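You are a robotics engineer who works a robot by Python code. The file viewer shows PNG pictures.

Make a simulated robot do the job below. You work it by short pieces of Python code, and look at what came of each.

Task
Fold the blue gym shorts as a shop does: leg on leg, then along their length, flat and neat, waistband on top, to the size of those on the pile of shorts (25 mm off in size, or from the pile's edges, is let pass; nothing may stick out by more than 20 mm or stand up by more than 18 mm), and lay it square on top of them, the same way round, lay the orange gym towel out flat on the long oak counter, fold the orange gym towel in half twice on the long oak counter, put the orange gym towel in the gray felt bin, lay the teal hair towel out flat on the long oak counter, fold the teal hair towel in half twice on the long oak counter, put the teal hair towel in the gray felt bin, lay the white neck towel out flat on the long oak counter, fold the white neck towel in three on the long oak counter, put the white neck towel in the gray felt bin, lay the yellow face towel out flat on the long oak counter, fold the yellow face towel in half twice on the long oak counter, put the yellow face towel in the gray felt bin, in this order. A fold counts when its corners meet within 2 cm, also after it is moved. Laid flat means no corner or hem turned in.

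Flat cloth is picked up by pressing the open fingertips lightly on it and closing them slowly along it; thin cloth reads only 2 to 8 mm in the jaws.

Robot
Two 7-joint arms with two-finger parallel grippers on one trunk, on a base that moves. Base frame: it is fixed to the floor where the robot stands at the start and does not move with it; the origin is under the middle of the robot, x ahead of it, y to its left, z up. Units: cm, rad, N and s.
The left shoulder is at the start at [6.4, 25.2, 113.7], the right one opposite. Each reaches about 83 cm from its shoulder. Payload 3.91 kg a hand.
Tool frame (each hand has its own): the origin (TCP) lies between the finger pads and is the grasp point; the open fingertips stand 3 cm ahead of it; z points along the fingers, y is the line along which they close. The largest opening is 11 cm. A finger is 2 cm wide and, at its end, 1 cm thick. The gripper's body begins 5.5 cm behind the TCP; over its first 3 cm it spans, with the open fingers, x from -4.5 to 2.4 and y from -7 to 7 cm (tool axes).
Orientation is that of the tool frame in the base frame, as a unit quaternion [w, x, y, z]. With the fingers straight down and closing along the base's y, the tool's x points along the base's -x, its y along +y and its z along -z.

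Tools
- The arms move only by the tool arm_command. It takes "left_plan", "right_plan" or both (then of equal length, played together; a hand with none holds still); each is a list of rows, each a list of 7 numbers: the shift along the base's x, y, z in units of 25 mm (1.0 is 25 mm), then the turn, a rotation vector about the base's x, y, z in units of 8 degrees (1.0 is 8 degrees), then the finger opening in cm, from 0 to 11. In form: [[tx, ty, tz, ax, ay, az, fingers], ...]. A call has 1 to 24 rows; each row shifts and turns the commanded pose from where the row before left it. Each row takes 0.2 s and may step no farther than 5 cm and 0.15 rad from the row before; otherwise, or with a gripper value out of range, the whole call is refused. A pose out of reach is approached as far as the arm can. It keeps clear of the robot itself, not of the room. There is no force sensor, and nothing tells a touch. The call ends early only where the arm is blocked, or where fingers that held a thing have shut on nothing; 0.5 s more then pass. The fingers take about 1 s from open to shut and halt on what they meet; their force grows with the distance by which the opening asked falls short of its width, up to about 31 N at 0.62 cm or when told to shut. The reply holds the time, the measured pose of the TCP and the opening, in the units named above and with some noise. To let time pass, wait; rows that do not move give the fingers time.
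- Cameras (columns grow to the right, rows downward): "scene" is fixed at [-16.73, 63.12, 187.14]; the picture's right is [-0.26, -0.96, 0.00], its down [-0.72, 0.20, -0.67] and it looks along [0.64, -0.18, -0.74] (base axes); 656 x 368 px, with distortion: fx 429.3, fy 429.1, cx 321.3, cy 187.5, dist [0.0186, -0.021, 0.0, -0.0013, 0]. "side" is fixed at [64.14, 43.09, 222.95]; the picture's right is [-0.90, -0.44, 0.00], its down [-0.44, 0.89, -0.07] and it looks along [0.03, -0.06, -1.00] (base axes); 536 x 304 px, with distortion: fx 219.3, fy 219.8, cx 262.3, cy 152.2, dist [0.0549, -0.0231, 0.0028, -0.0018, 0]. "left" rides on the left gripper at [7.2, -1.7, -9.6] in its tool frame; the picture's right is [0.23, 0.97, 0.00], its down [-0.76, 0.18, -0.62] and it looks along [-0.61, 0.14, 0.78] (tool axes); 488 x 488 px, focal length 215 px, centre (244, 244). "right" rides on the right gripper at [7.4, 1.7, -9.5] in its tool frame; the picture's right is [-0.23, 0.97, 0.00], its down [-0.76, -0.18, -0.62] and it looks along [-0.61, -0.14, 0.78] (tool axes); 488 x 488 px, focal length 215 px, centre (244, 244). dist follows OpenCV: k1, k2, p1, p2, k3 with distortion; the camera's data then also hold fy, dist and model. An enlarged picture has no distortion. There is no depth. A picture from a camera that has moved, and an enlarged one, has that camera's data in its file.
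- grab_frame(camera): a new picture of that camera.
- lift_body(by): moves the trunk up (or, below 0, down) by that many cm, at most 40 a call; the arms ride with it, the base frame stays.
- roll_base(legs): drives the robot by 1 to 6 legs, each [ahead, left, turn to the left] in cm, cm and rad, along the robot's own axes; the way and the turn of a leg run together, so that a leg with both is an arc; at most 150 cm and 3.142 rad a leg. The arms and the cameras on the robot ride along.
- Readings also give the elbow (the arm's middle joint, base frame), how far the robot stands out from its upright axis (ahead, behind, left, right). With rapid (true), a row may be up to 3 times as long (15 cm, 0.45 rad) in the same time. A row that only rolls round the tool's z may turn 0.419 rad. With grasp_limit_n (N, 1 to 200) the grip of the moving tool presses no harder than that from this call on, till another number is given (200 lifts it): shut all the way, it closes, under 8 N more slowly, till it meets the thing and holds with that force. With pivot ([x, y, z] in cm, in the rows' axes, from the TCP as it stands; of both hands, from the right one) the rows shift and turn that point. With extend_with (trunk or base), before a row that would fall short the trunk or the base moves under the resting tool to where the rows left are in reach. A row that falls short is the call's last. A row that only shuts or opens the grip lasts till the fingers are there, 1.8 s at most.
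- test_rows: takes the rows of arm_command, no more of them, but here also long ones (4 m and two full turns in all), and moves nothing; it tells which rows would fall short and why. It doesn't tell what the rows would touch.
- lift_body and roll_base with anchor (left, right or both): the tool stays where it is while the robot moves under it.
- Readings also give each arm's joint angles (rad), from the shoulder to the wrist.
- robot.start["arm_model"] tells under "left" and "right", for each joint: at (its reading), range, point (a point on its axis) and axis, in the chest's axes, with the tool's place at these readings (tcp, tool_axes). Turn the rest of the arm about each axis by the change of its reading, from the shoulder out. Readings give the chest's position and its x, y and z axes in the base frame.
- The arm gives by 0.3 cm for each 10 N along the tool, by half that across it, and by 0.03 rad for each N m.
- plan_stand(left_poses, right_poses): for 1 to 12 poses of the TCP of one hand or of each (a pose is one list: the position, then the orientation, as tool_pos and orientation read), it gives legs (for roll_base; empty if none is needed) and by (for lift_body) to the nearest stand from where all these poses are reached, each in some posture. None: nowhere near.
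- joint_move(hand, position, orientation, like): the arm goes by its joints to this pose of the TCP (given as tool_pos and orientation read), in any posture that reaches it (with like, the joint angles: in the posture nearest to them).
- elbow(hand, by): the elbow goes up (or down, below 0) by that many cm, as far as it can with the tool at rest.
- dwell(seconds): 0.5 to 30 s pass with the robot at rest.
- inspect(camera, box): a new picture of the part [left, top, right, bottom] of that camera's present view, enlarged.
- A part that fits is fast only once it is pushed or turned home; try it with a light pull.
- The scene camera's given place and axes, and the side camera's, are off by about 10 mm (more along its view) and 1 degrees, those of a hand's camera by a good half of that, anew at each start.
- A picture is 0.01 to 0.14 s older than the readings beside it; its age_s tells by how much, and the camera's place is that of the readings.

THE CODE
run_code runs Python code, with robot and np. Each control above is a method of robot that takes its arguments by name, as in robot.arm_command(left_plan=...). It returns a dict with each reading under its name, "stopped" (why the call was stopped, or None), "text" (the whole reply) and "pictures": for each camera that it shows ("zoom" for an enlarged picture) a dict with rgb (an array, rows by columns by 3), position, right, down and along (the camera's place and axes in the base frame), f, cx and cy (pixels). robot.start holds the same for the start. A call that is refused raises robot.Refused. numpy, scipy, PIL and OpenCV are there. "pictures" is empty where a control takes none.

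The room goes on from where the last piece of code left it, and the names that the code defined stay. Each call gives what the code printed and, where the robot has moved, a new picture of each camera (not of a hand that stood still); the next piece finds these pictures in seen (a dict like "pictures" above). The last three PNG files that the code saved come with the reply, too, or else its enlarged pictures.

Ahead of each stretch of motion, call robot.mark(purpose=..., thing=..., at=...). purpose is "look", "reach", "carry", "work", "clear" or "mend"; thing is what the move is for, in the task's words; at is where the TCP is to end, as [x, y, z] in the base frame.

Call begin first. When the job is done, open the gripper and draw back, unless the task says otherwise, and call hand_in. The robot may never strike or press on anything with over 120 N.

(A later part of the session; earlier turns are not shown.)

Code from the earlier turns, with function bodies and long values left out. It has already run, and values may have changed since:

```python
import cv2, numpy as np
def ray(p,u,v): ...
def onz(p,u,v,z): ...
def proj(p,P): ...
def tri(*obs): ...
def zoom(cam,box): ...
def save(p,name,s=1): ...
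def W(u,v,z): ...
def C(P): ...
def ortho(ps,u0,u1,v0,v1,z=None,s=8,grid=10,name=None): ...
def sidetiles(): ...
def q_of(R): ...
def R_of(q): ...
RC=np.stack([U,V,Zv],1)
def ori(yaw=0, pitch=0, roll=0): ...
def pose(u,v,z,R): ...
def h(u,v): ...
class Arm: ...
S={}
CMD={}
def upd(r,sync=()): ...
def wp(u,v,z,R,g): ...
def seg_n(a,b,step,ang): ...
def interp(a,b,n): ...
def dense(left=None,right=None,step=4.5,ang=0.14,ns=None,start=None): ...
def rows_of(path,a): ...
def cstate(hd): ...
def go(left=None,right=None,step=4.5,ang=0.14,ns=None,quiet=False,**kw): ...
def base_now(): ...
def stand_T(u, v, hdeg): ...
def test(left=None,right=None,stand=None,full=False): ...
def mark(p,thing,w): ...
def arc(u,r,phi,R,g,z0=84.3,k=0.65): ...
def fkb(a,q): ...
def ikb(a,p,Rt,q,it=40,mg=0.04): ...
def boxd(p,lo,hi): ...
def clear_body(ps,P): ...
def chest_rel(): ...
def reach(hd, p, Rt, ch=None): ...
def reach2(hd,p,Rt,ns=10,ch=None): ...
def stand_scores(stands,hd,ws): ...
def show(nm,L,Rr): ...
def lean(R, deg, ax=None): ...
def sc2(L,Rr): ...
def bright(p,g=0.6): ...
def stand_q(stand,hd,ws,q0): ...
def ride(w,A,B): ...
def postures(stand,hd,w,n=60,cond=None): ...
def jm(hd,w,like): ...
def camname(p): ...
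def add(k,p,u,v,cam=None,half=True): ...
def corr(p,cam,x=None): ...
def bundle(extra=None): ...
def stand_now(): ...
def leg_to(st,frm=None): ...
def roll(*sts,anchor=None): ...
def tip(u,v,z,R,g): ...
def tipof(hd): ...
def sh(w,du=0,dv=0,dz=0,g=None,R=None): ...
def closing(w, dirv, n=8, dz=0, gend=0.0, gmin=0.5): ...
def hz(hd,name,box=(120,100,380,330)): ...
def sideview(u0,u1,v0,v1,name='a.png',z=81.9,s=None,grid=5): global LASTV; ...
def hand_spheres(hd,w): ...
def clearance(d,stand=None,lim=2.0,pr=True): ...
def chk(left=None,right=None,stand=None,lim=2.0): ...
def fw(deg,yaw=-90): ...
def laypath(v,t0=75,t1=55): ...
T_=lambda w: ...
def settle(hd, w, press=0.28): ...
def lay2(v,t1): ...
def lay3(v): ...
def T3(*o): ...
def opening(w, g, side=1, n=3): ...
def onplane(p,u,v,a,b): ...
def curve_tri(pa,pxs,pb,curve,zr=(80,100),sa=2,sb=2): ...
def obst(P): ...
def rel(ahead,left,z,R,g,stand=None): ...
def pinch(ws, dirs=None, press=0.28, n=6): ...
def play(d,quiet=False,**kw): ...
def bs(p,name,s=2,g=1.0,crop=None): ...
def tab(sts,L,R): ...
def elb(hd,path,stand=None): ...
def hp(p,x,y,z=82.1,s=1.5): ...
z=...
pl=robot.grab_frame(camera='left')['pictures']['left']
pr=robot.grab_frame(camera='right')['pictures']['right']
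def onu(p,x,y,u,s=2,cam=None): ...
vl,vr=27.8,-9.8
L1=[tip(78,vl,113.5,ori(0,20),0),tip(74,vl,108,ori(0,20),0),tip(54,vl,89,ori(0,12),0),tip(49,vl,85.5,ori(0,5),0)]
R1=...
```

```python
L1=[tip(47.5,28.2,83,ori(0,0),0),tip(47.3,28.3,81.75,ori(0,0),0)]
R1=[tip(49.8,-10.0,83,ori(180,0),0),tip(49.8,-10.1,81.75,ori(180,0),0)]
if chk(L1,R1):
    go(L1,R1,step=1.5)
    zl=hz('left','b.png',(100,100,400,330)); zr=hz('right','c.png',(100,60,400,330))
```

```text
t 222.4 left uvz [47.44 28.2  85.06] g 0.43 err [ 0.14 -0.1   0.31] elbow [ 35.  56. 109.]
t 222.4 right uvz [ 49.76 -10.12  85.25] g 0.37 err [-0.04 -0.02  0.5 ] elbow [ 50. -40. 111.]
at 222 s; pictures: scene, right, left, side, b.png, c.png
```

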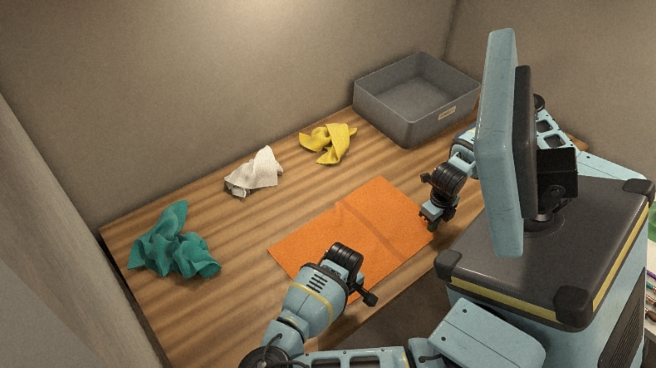

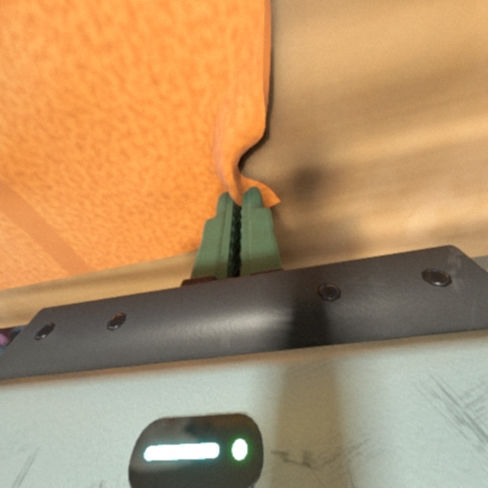

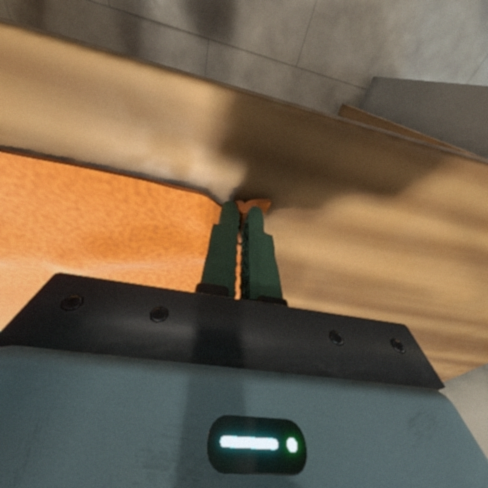

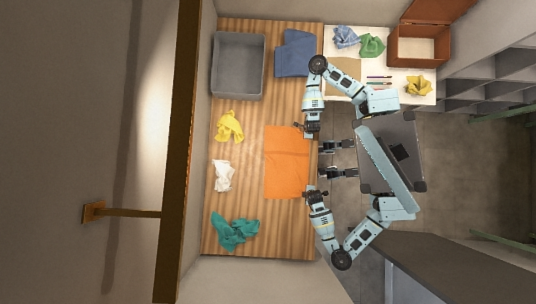

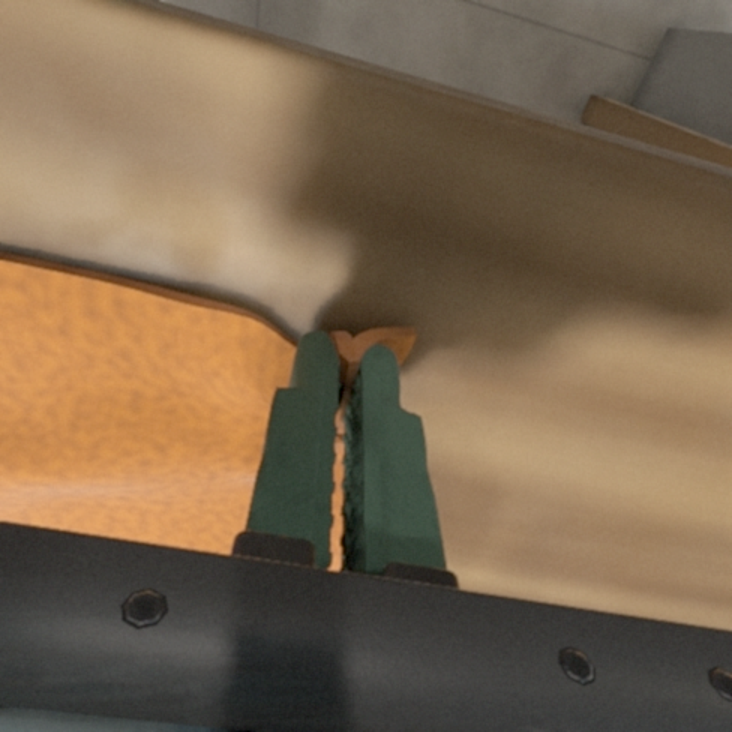

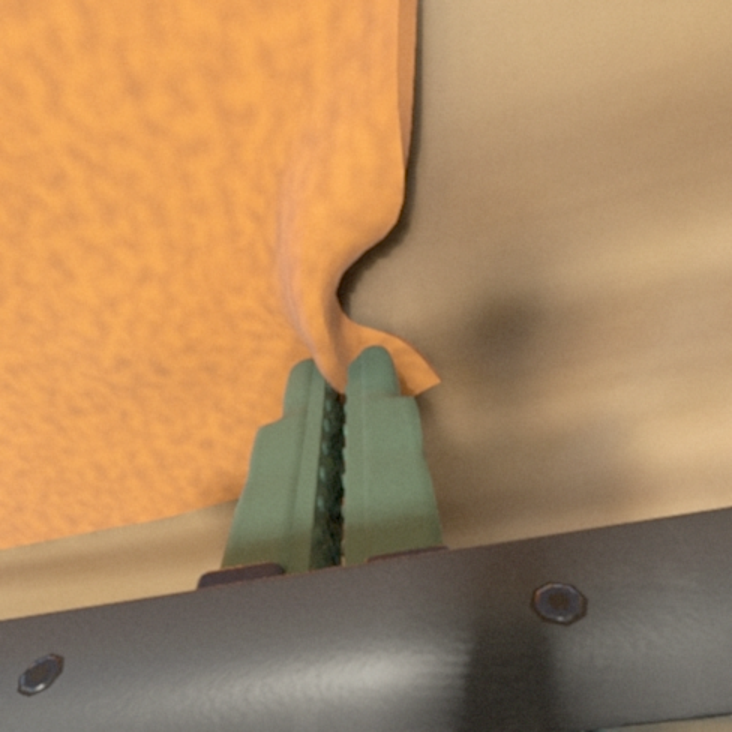

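```python
wl=sh(CMD['left'],dz=0.1); wr=sh(CMD['right'],dz=0.27)
mark('clear','orange gym towel',wl)
play({'left':opening(wl,4.6,side=-1,n=5),'right':opening(wr,4.6,side=-1,n=5)})
zl=hz('left','b.png',(100,100,400,330)); zr=hz('right','c.png',(100,60,400,330))
```

```text
t 223.8 left uvz [47.38 30.05 85.03] g 4.55 err [ 0.08 -0.2   0.18] elbow [ 33.  57. 109.]
t 223.8 right uvz [ 49.74 -12.06  85.11] g 4.60 err [-0.06 -0.01  0.09] elbow [ 48. -42. 111.]
at 224 s; pictures: scene, right, left, side, b.png, c.png
```

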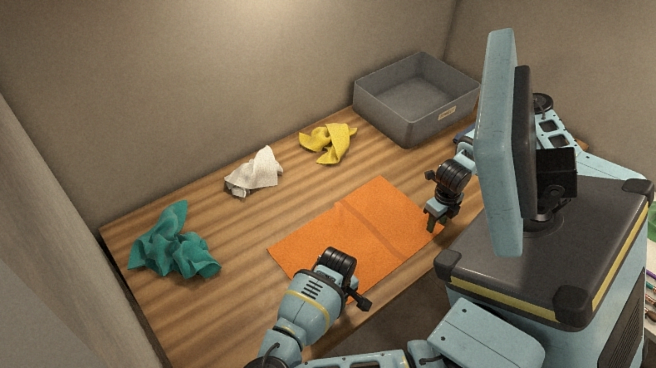

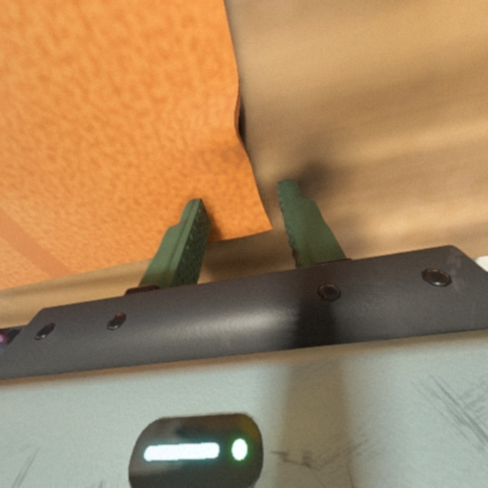

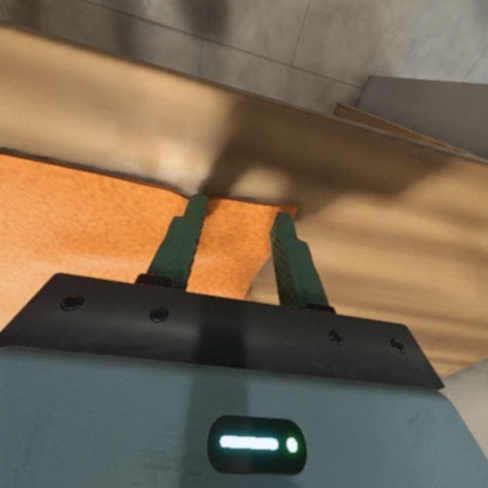

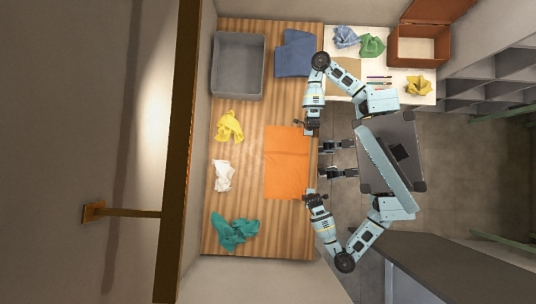

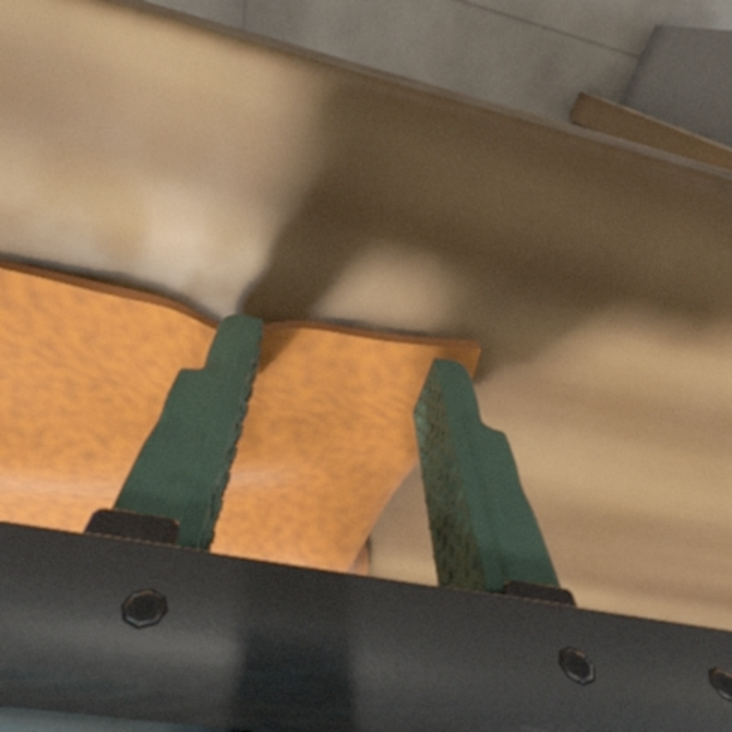

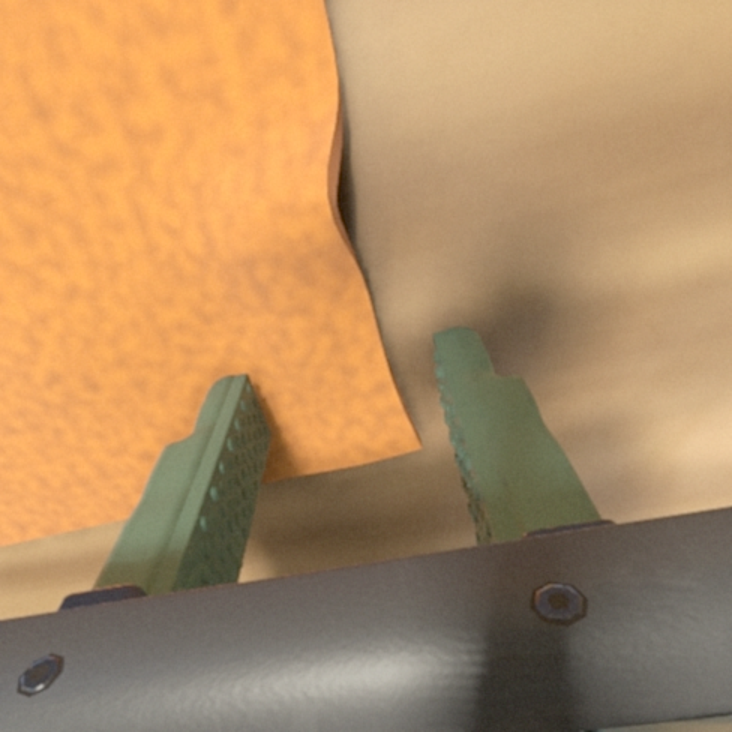

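```python
sideview(40,85,-22,40,'a.png')
z=zoom('scene',[250,160,450,300]); bs(z,'b.png',2,1.2)
```

```text
at 224 s; pictures: a.png, b.png
```

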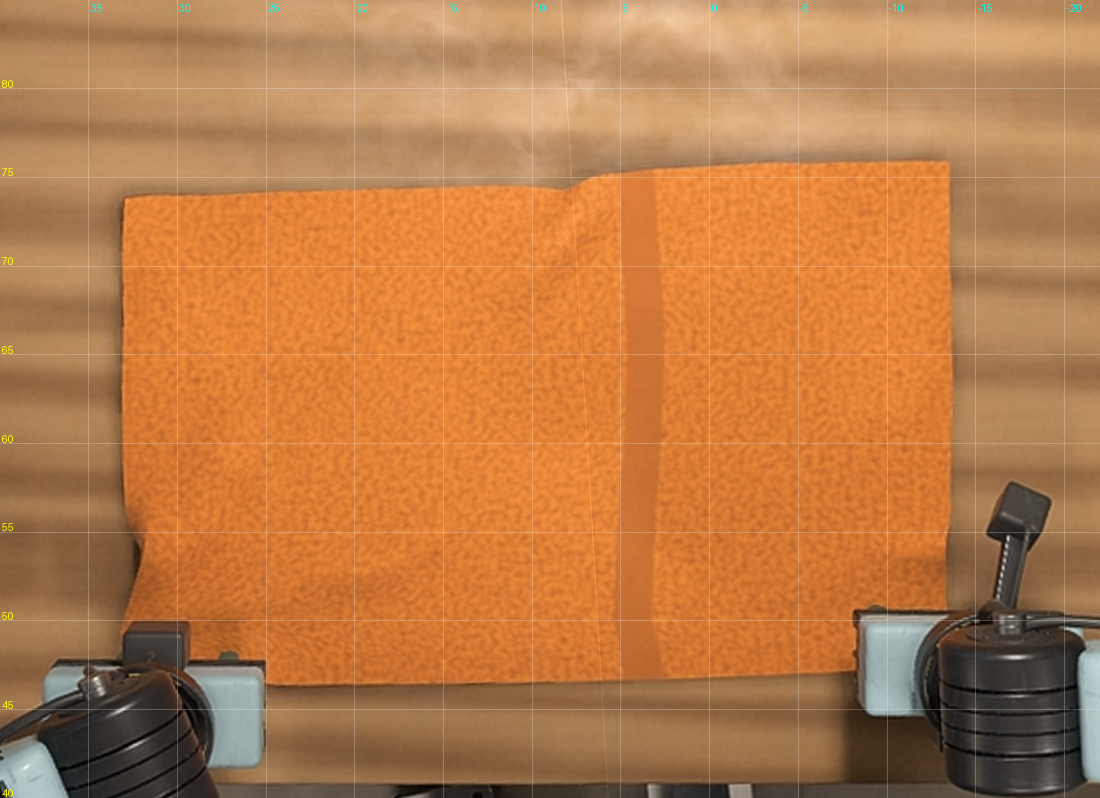

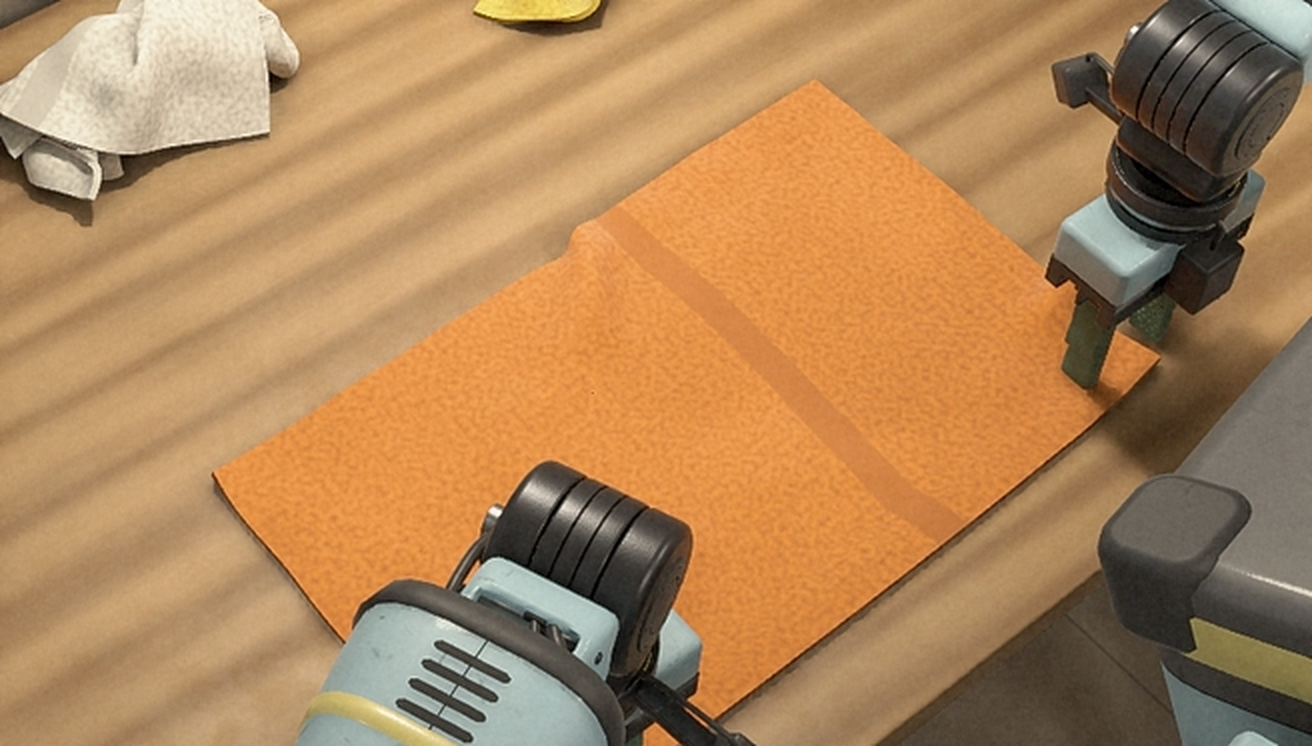

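```python
def hgt(p,x,y,uv,cam='scene',s=2):
    # height of a point seen at px (x,y) in p and at ortho place uv (z=81.9 plane) in the side camera
    o1,d1=ray(corr(p,cam) if cam else p,(x+.5)/s-.5,(y+.5)/s-.5)
    o2=np.array(LASTV['tiles'][0]['position']); d2=W(*uv,LASTV['z'])-o2; d2/=np.linalg.norm(d2); d1=d1/np.linalg.norm(d1)
    t=np.linalg.lstsq(np.stack([d1,-d2],1),o2-o1,rcond=None)[0]; a=o1+t[0]*d1;b=o2+t[1]*d2
    return C((a+b)/2).round(2),round(float(np.linalg.norm(a-b)),2)
print(hgt(z,582,224,(75.0,6.8)),hgt(z,813,81,(75.9,-13.5)),hgt(z,214,473,(73.8,32.9)))
```

```text
(array([74.83,  6.64, 83.23]), 0.59) (array([ 75.9 , -13.56,  81.61]), 0.01) (array([73.79, 32.82, 82.32]), 0.05)
at 224 s; pictures: none, as the robot has not moved
```

```python
mark('work','orange gym towel',sh(CMD['left'],du=-1,dv=.4))
L1=[sh(CMD['left'],du=-1.0,dv=.4)]; R1=[sh(CMD['right'],du=-0.5,dv=-.2,dz=-0.08)]
go(L1,R1,step=0.6,quiet=True)
L1=[sh(CMD['left'],dz=4),tip(58,35,94,ori(-88,0),6.4)]
R1=[sh(CMD['right'],dz=4),tip(60,-15,94,ori(92,0),6.4)]
if chk(L1,R1):
    mark('clear','orange gym towel',L1[-1]); go(L1,R1)
    sideview(40,85,-22,40,'a.png')
    pl=robot.grab_frame(camera='left')['pictures']['left']; pr=robot.grab_frame(camera='right')['pictures']['right']
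    zl=zoom('left',(40,60,448,330)); zr=zoom('right',(40,60,448,330))
    ortho([zl],40,82,15,40,z=82.1,s=20,grid=5,name='b.png'); ortho([zr],40,82,-20,5,z=82.1,s=20,grid=5,name='c.png')
```

```text
t 227.5 left uvz [58.06 34.91 97.01] g 6.40 err [ 0.06 -0.09  0.01] elbow [ 35.  56. 115.]
t 227.5 right uvz [ 59.97 -14.97  96.97] g 6.26 err [-0.03  0.03 -0.03] elbow [ 48. -43. 116.]
at 227 s; pictures: scene, right, left, side, a.png, b.png, c.png
```

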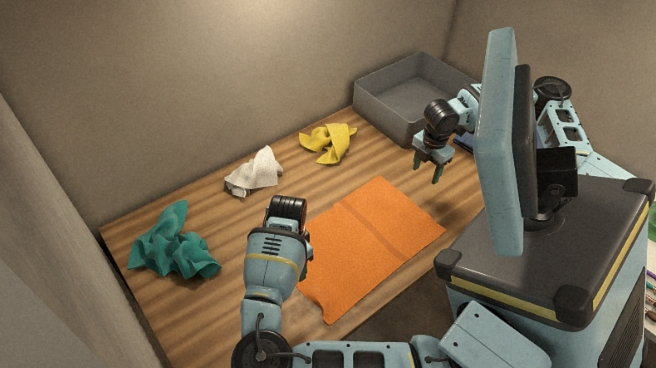

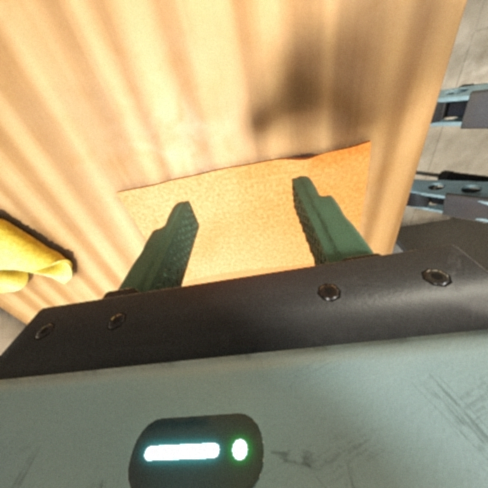

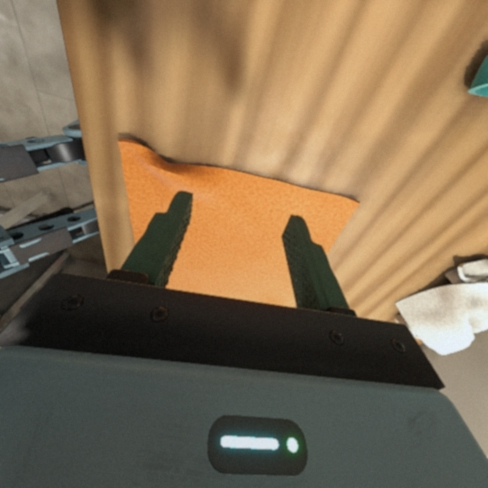

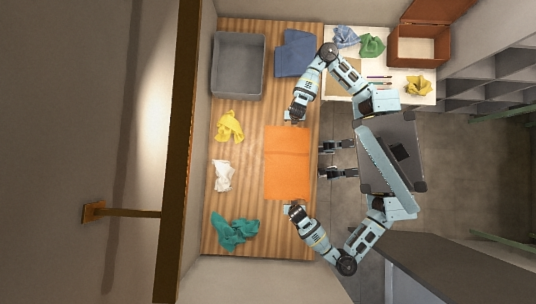

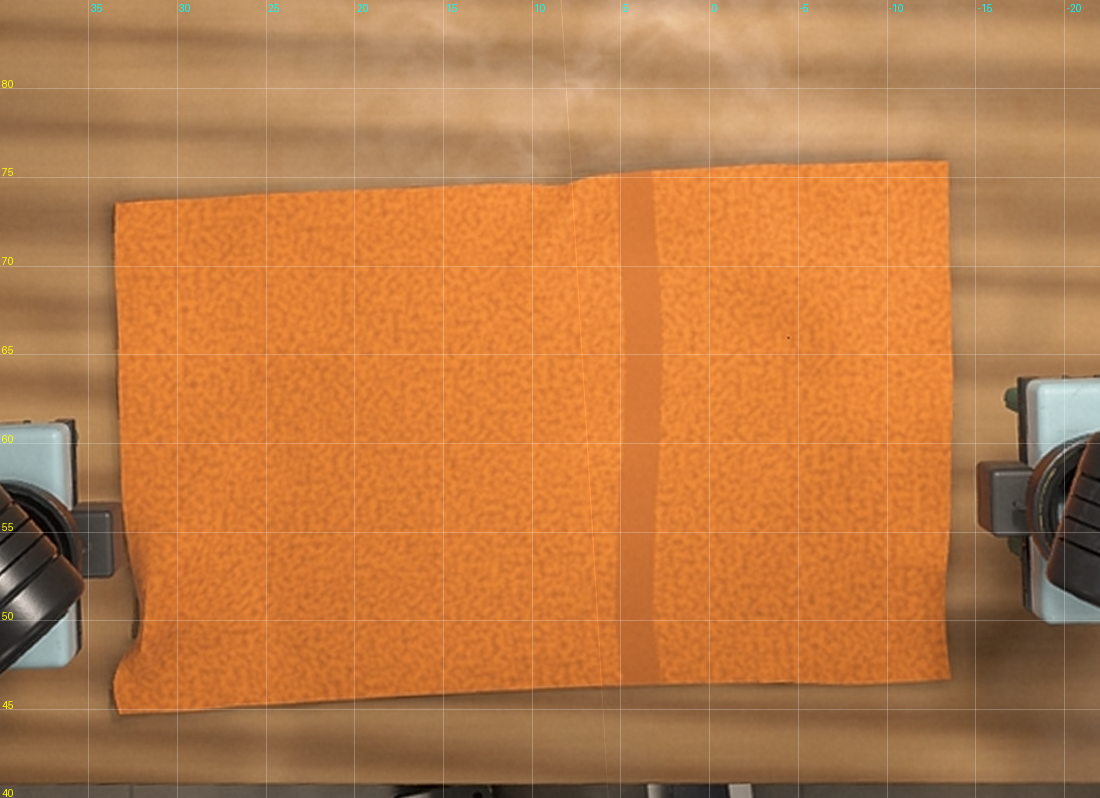

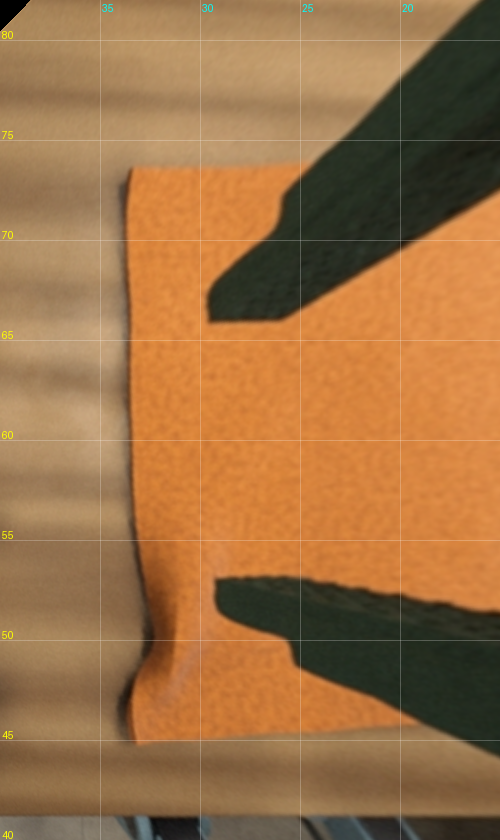

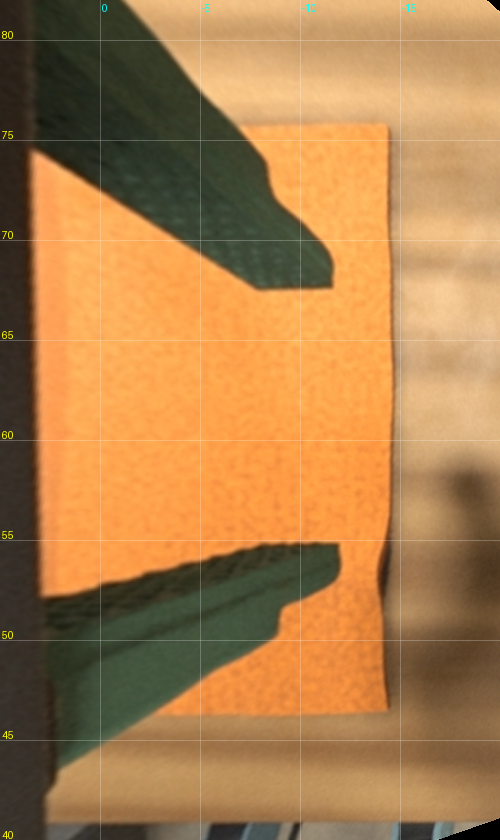

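```python
z=zoom('scene',[290,280,380,330]); bs(z,'a.png',1.5,1.2)
z2=zoom('left',[100,115,220,215]); bs(z2,'b.png',1.3,1.2)
```

```text
at 227 s; pictures: a.png, b.png
```

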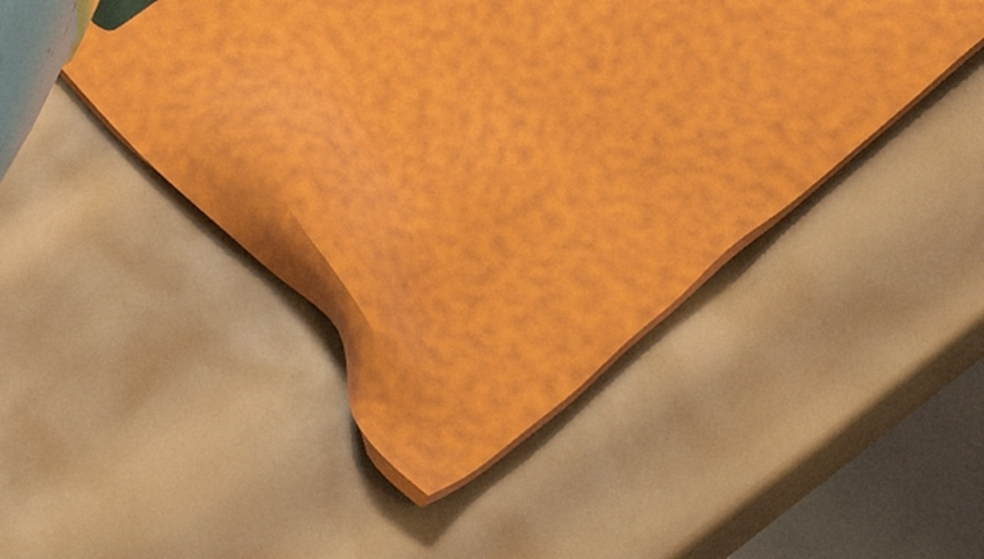

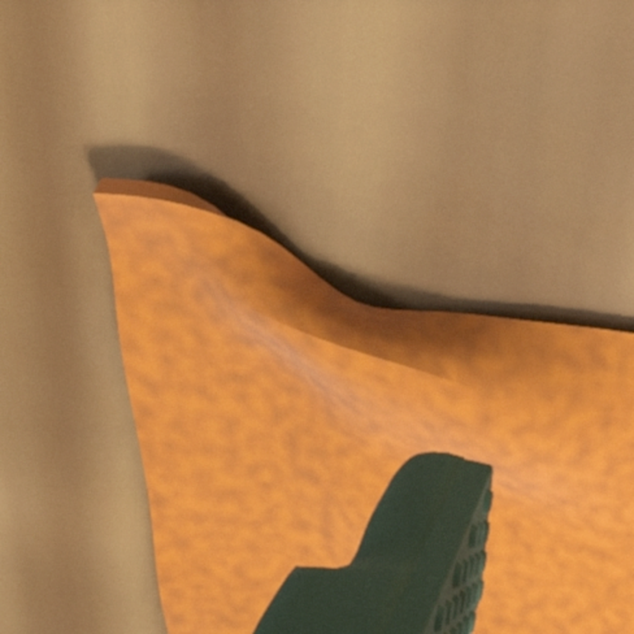

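```python
Rg=ori(-88,0); uc=46.7
L1=[tip(uc,30.6,86,Rg,6.4),tip(uc,30.3,84,Rg,6.4),tip(uc,29.5,82.6,Rg,6.4),tip(uc,29.3,81.9,Rg,6.4)]
if chk(L1,None):
    mark('work','orange gym towel',L1[-1]); go(L1,None,step=[4.5,2,1,0.7])
    zl=hz('left','a.png',(100,100,400,330))
```

```text
t 229.9 left uvz [46.8  29.25 84.98] g 6.41 err [ 0.1  -0.05  0.08] elbow [ 34.  57. 109.]
at 230 s; pictures: scene, left, side, a.png
```

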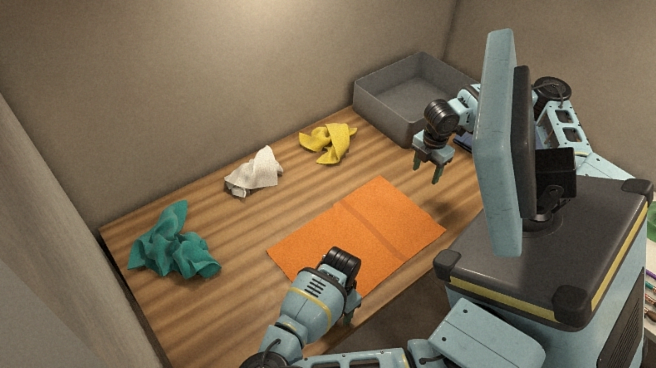

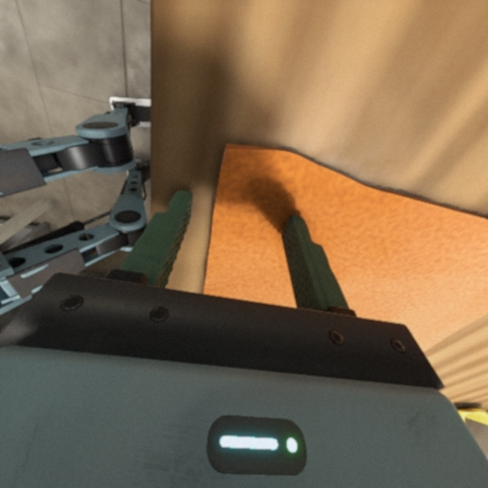

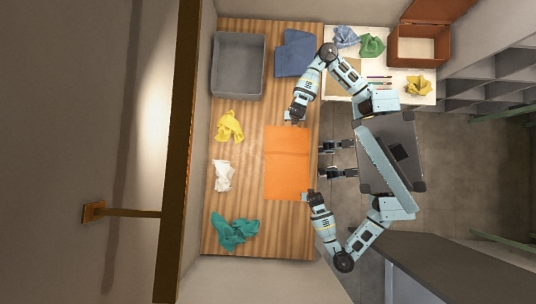

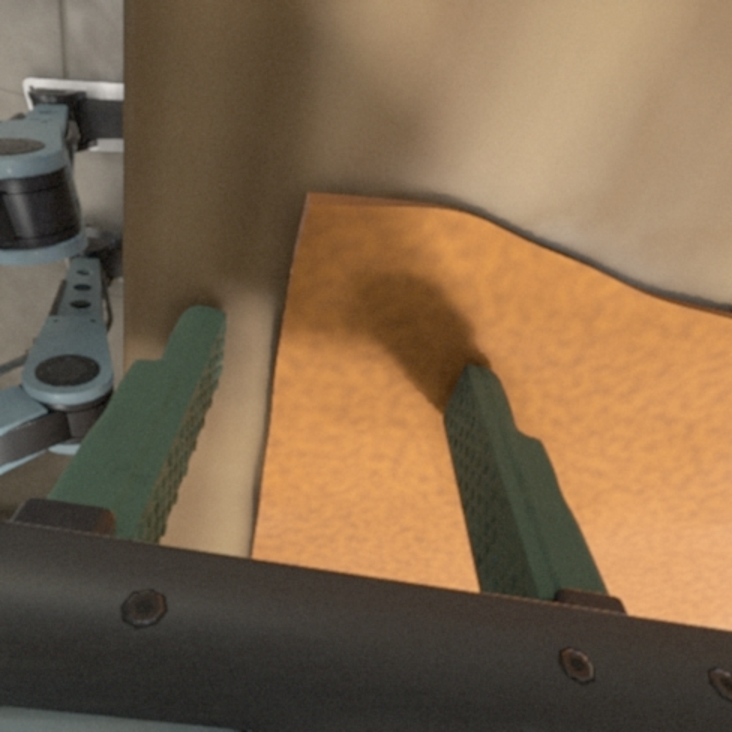

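```python
L1=[sh(CMD['left'],dz=3,dv=.3),tip(58.5,34,92,ori(-88,0),6.4)]
mark('clear','orange gym towel',L1[-1]); go(L1,None)
robot.dwell(seconds=1.0)
sideview(40,85,-22,40,'a.png')
zl=zoom('left',(20,60,468,330)); zr=zoom('right',(40,60,448,330))
ortho([zl],40,82,15,40,z=82.1,s=20,grid=5,name='b.png')
z=zoom('scene',[250,160,450,330]); bs(z,'c.png',1.7,1.2)
```

```text
t 231.5 left uvz [58.54 33.93 95.05] g 6.40 err [ 0.04 -0.07  0.05] elbow [ 36.  55. 114.]
at 232 s; pictures: scene, left, side, a.png, b.png, c.png
```

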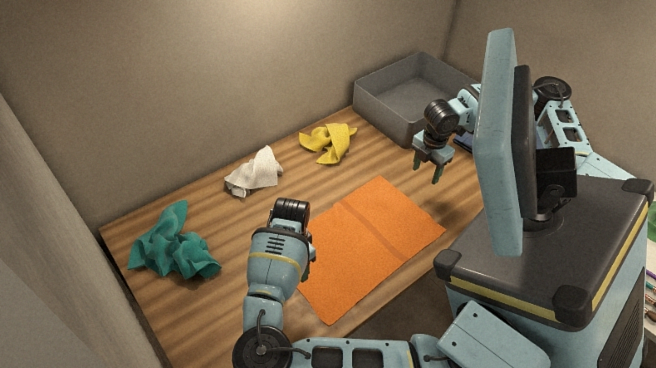

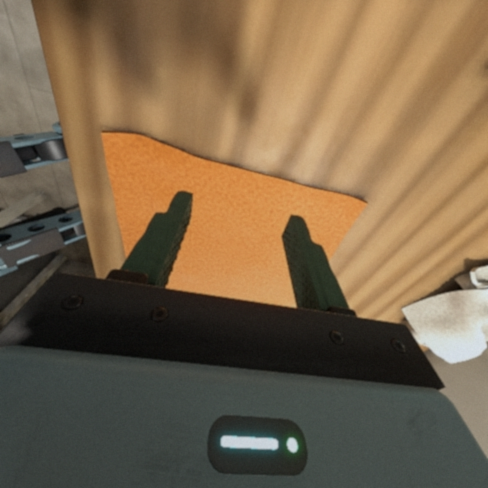

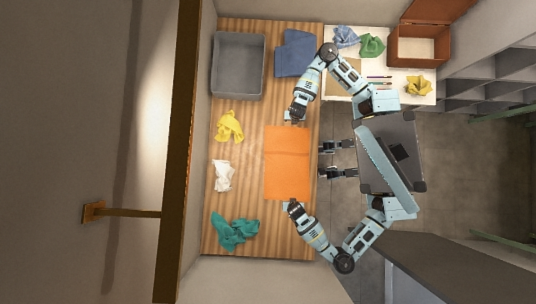

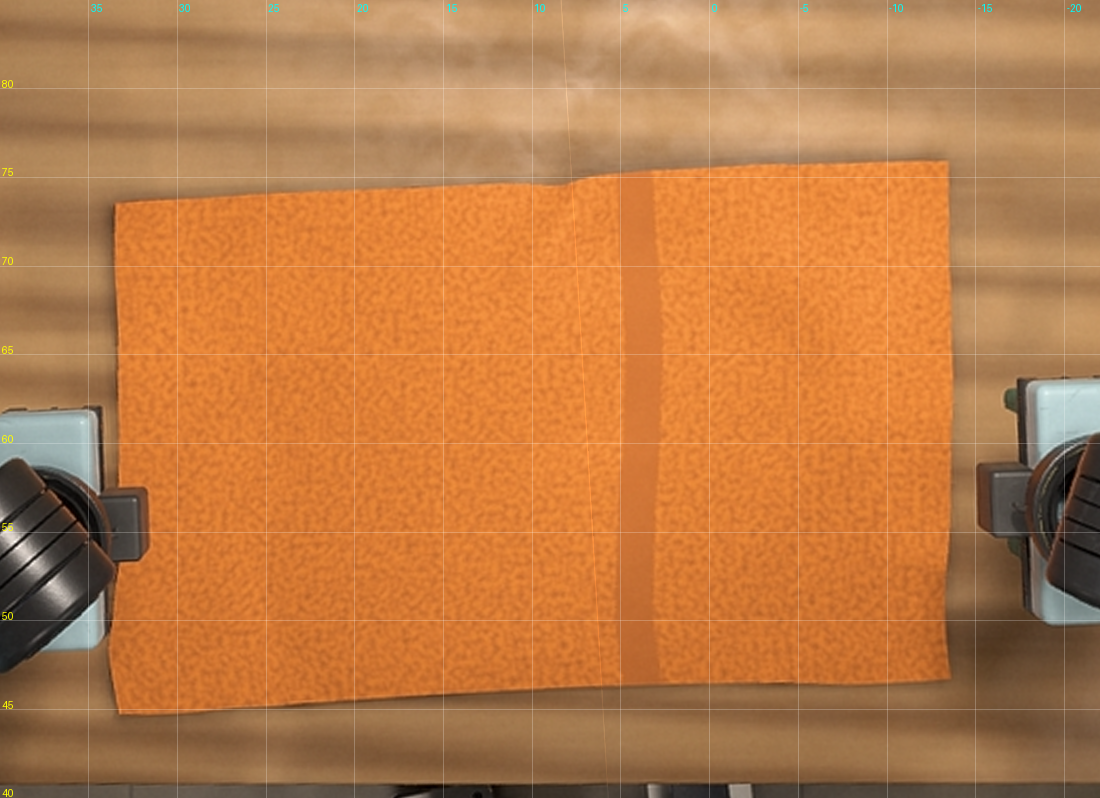

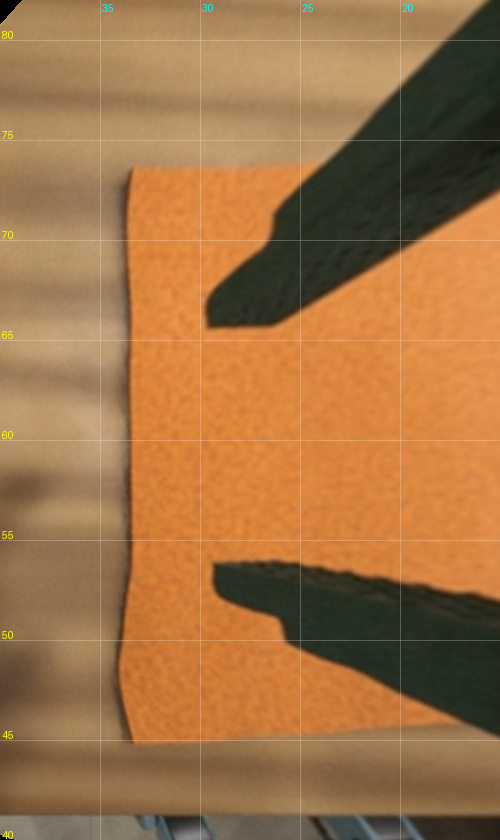

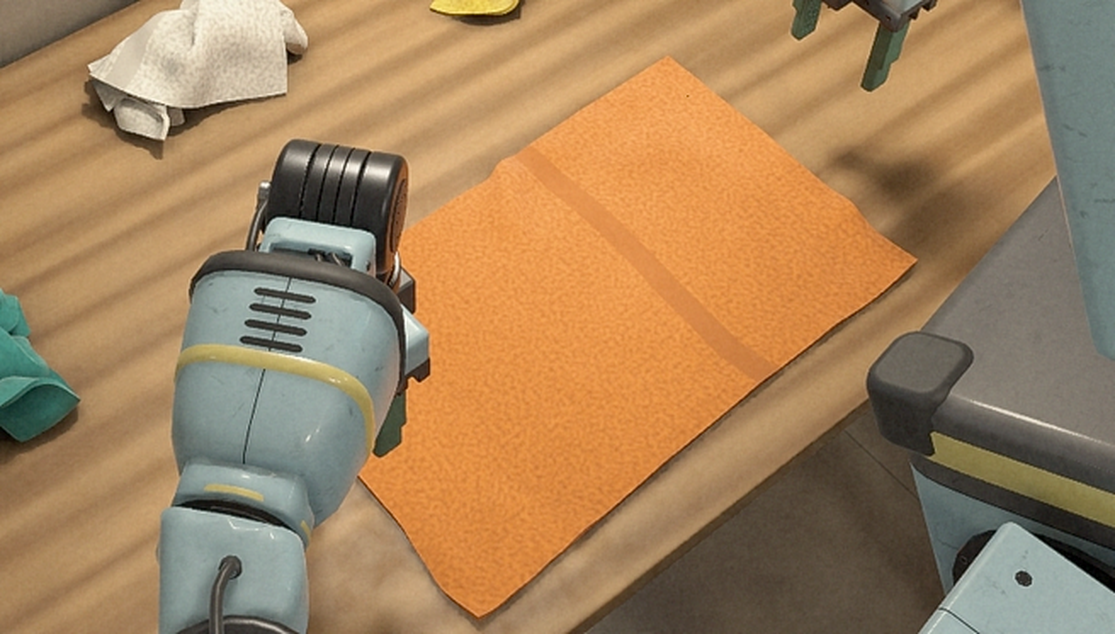

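```python
RL=ori(-88,0); RR=ori(92,0)
L1=[tip(59.25,31.2,84,RL,6.4),tip(59.25,31.2,81.75,RL,6.4)]
R1=[tip(61.1,-11.7,84,RR,6.4),tip(61.1,-11.7,81.75,RR,6.4)]
# lay-down reach test
LL=[tip(74,31,99,fw(55,-90),0),tip(62,31,82.3,fw(55,-90),0)]; RRl=[tip(74,-11.7,99,fw(55,90),0),tip(62,-11.7,82.3,fw(55,90),0)]
print(test(L1+LL,R1+RRl))
if chk(L1,R1):
    mark('reach','orange gym towel',L1[-1]); go(L1,R1,step=[4.5,1.2])
    zl=zoom('left',(0,60,488,330)); zr=zoom('right',(0,60,488,330))
    a=ortho([zl],42,78,22,38,z=82.1,s=22,grid=5,name='b.png'); ortho([zr],42,78,-18,-2,z=82.1,s=22,grid=5,name='c.png')
```

```text
every row is in reach
t 233.9 left uvz [59.28 31.14 84.94] g 6.40 err [ 0.03 -0.06  0.19] elbow [ 38.  53. 109.]
t 233.9 right uvz [ 61.05 -11.67  85.03] g 6.26 err [-0.05  0.03  0.28] elbow [ 50. -40. 111.]
at 234 s; pictures: scene, right, left, side, b.png, c.png
```

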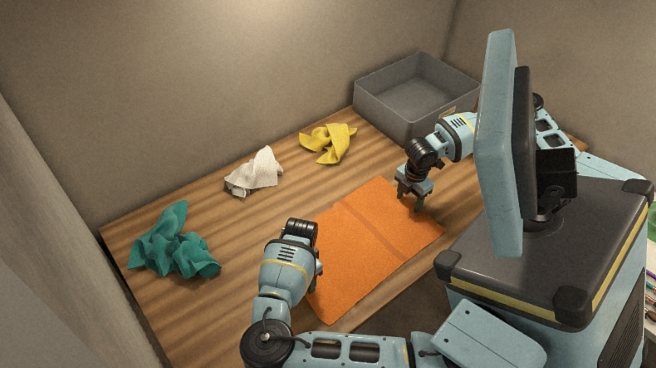

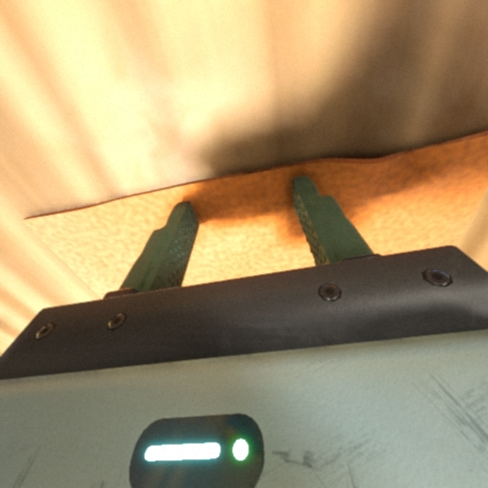

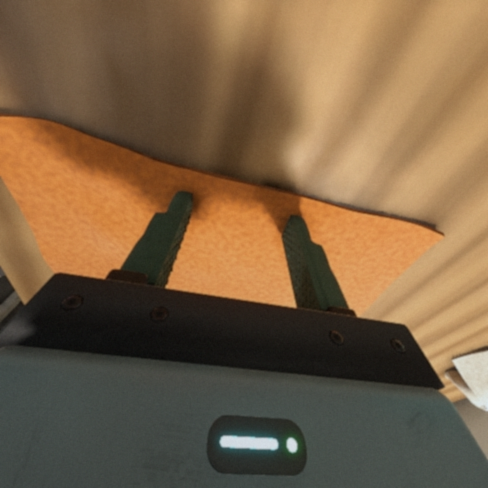

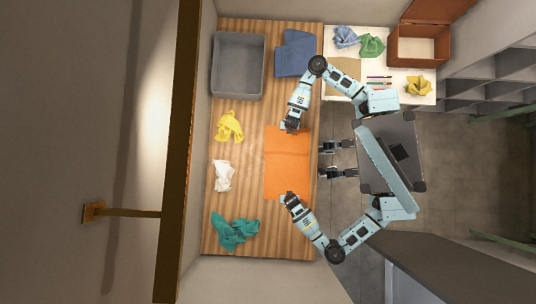

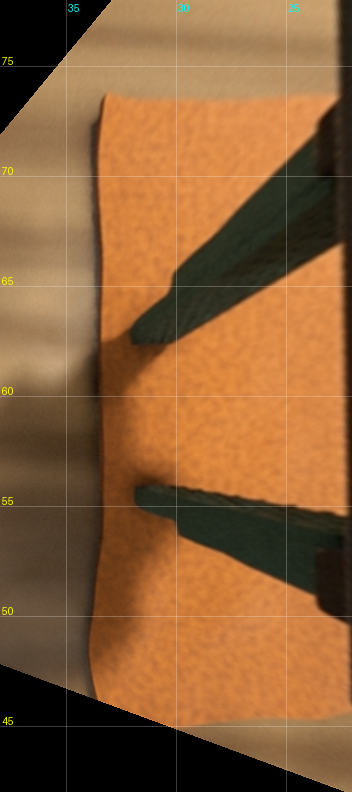

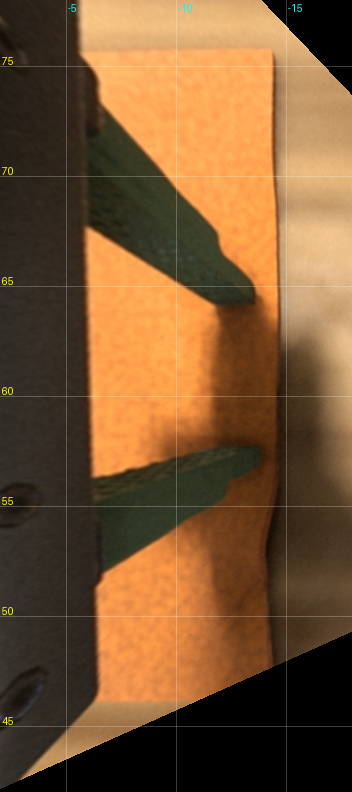

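```python
mark('work','orange gym towel',tip(74,31.4,99,fw(40,-90),0))
pinch({'left':CMD['left'],'right':CMD['right']})
if min(S['left_gripper_width'],S['right_gripper_width'])>0.3:
    L1=[tip(59.5,31.3,88,RL,0),tip(64,31.4,97,fw(15,-90),0),tip(73,31.4,99,fw(40,-90),0)]
    R1=[tip(61,-11.8,88,RR,0),tip(64.5,-11.8,97,fw(15,90),0),tip(73,-11.8,99,fw(40,90),0)]
    if chk(L1,R1):
        go(L1,R1,step=2.5)
        robot.dwell(seconds=0.8)
        zl=hz('left','a.png',(60,0,420,300)); zr=hz('right','b.png',(60,0,420,300))
        z=zoom('scene',[230,130,450,300]); bs(z,'c.png',1.7,1.2)
```

```text
t 237.3 left uvz [59.35 31.13 84.9 ] g 0.47 err [ 0.1  -0.07  0.24] elbow [ 38.  53. 109.] tip [59.36 31.14 81.9 ]
t 237.3 right uvz [ 61.05 -11.65  85.03] g 0.46 err [-0.05  0.05  0.28] elbow [ 50. -40. 111.] tip [ 61.04 -11.62  82.02]
t 240.1 left uvz [ 71.16  31.29 101.33] g 0.44 err [ 0.08 -0.11  0.03] elbow [ 38.  54. 114.]
t 240.1 right uvz [ 70.96 -11.76 101.24] g 0.44 err [-0.11  0.04 -0.06] elbow [ 49. -41. 117.]
at 242 s; pictures: scene, right, left, side, a.png, b.png, c.png
```

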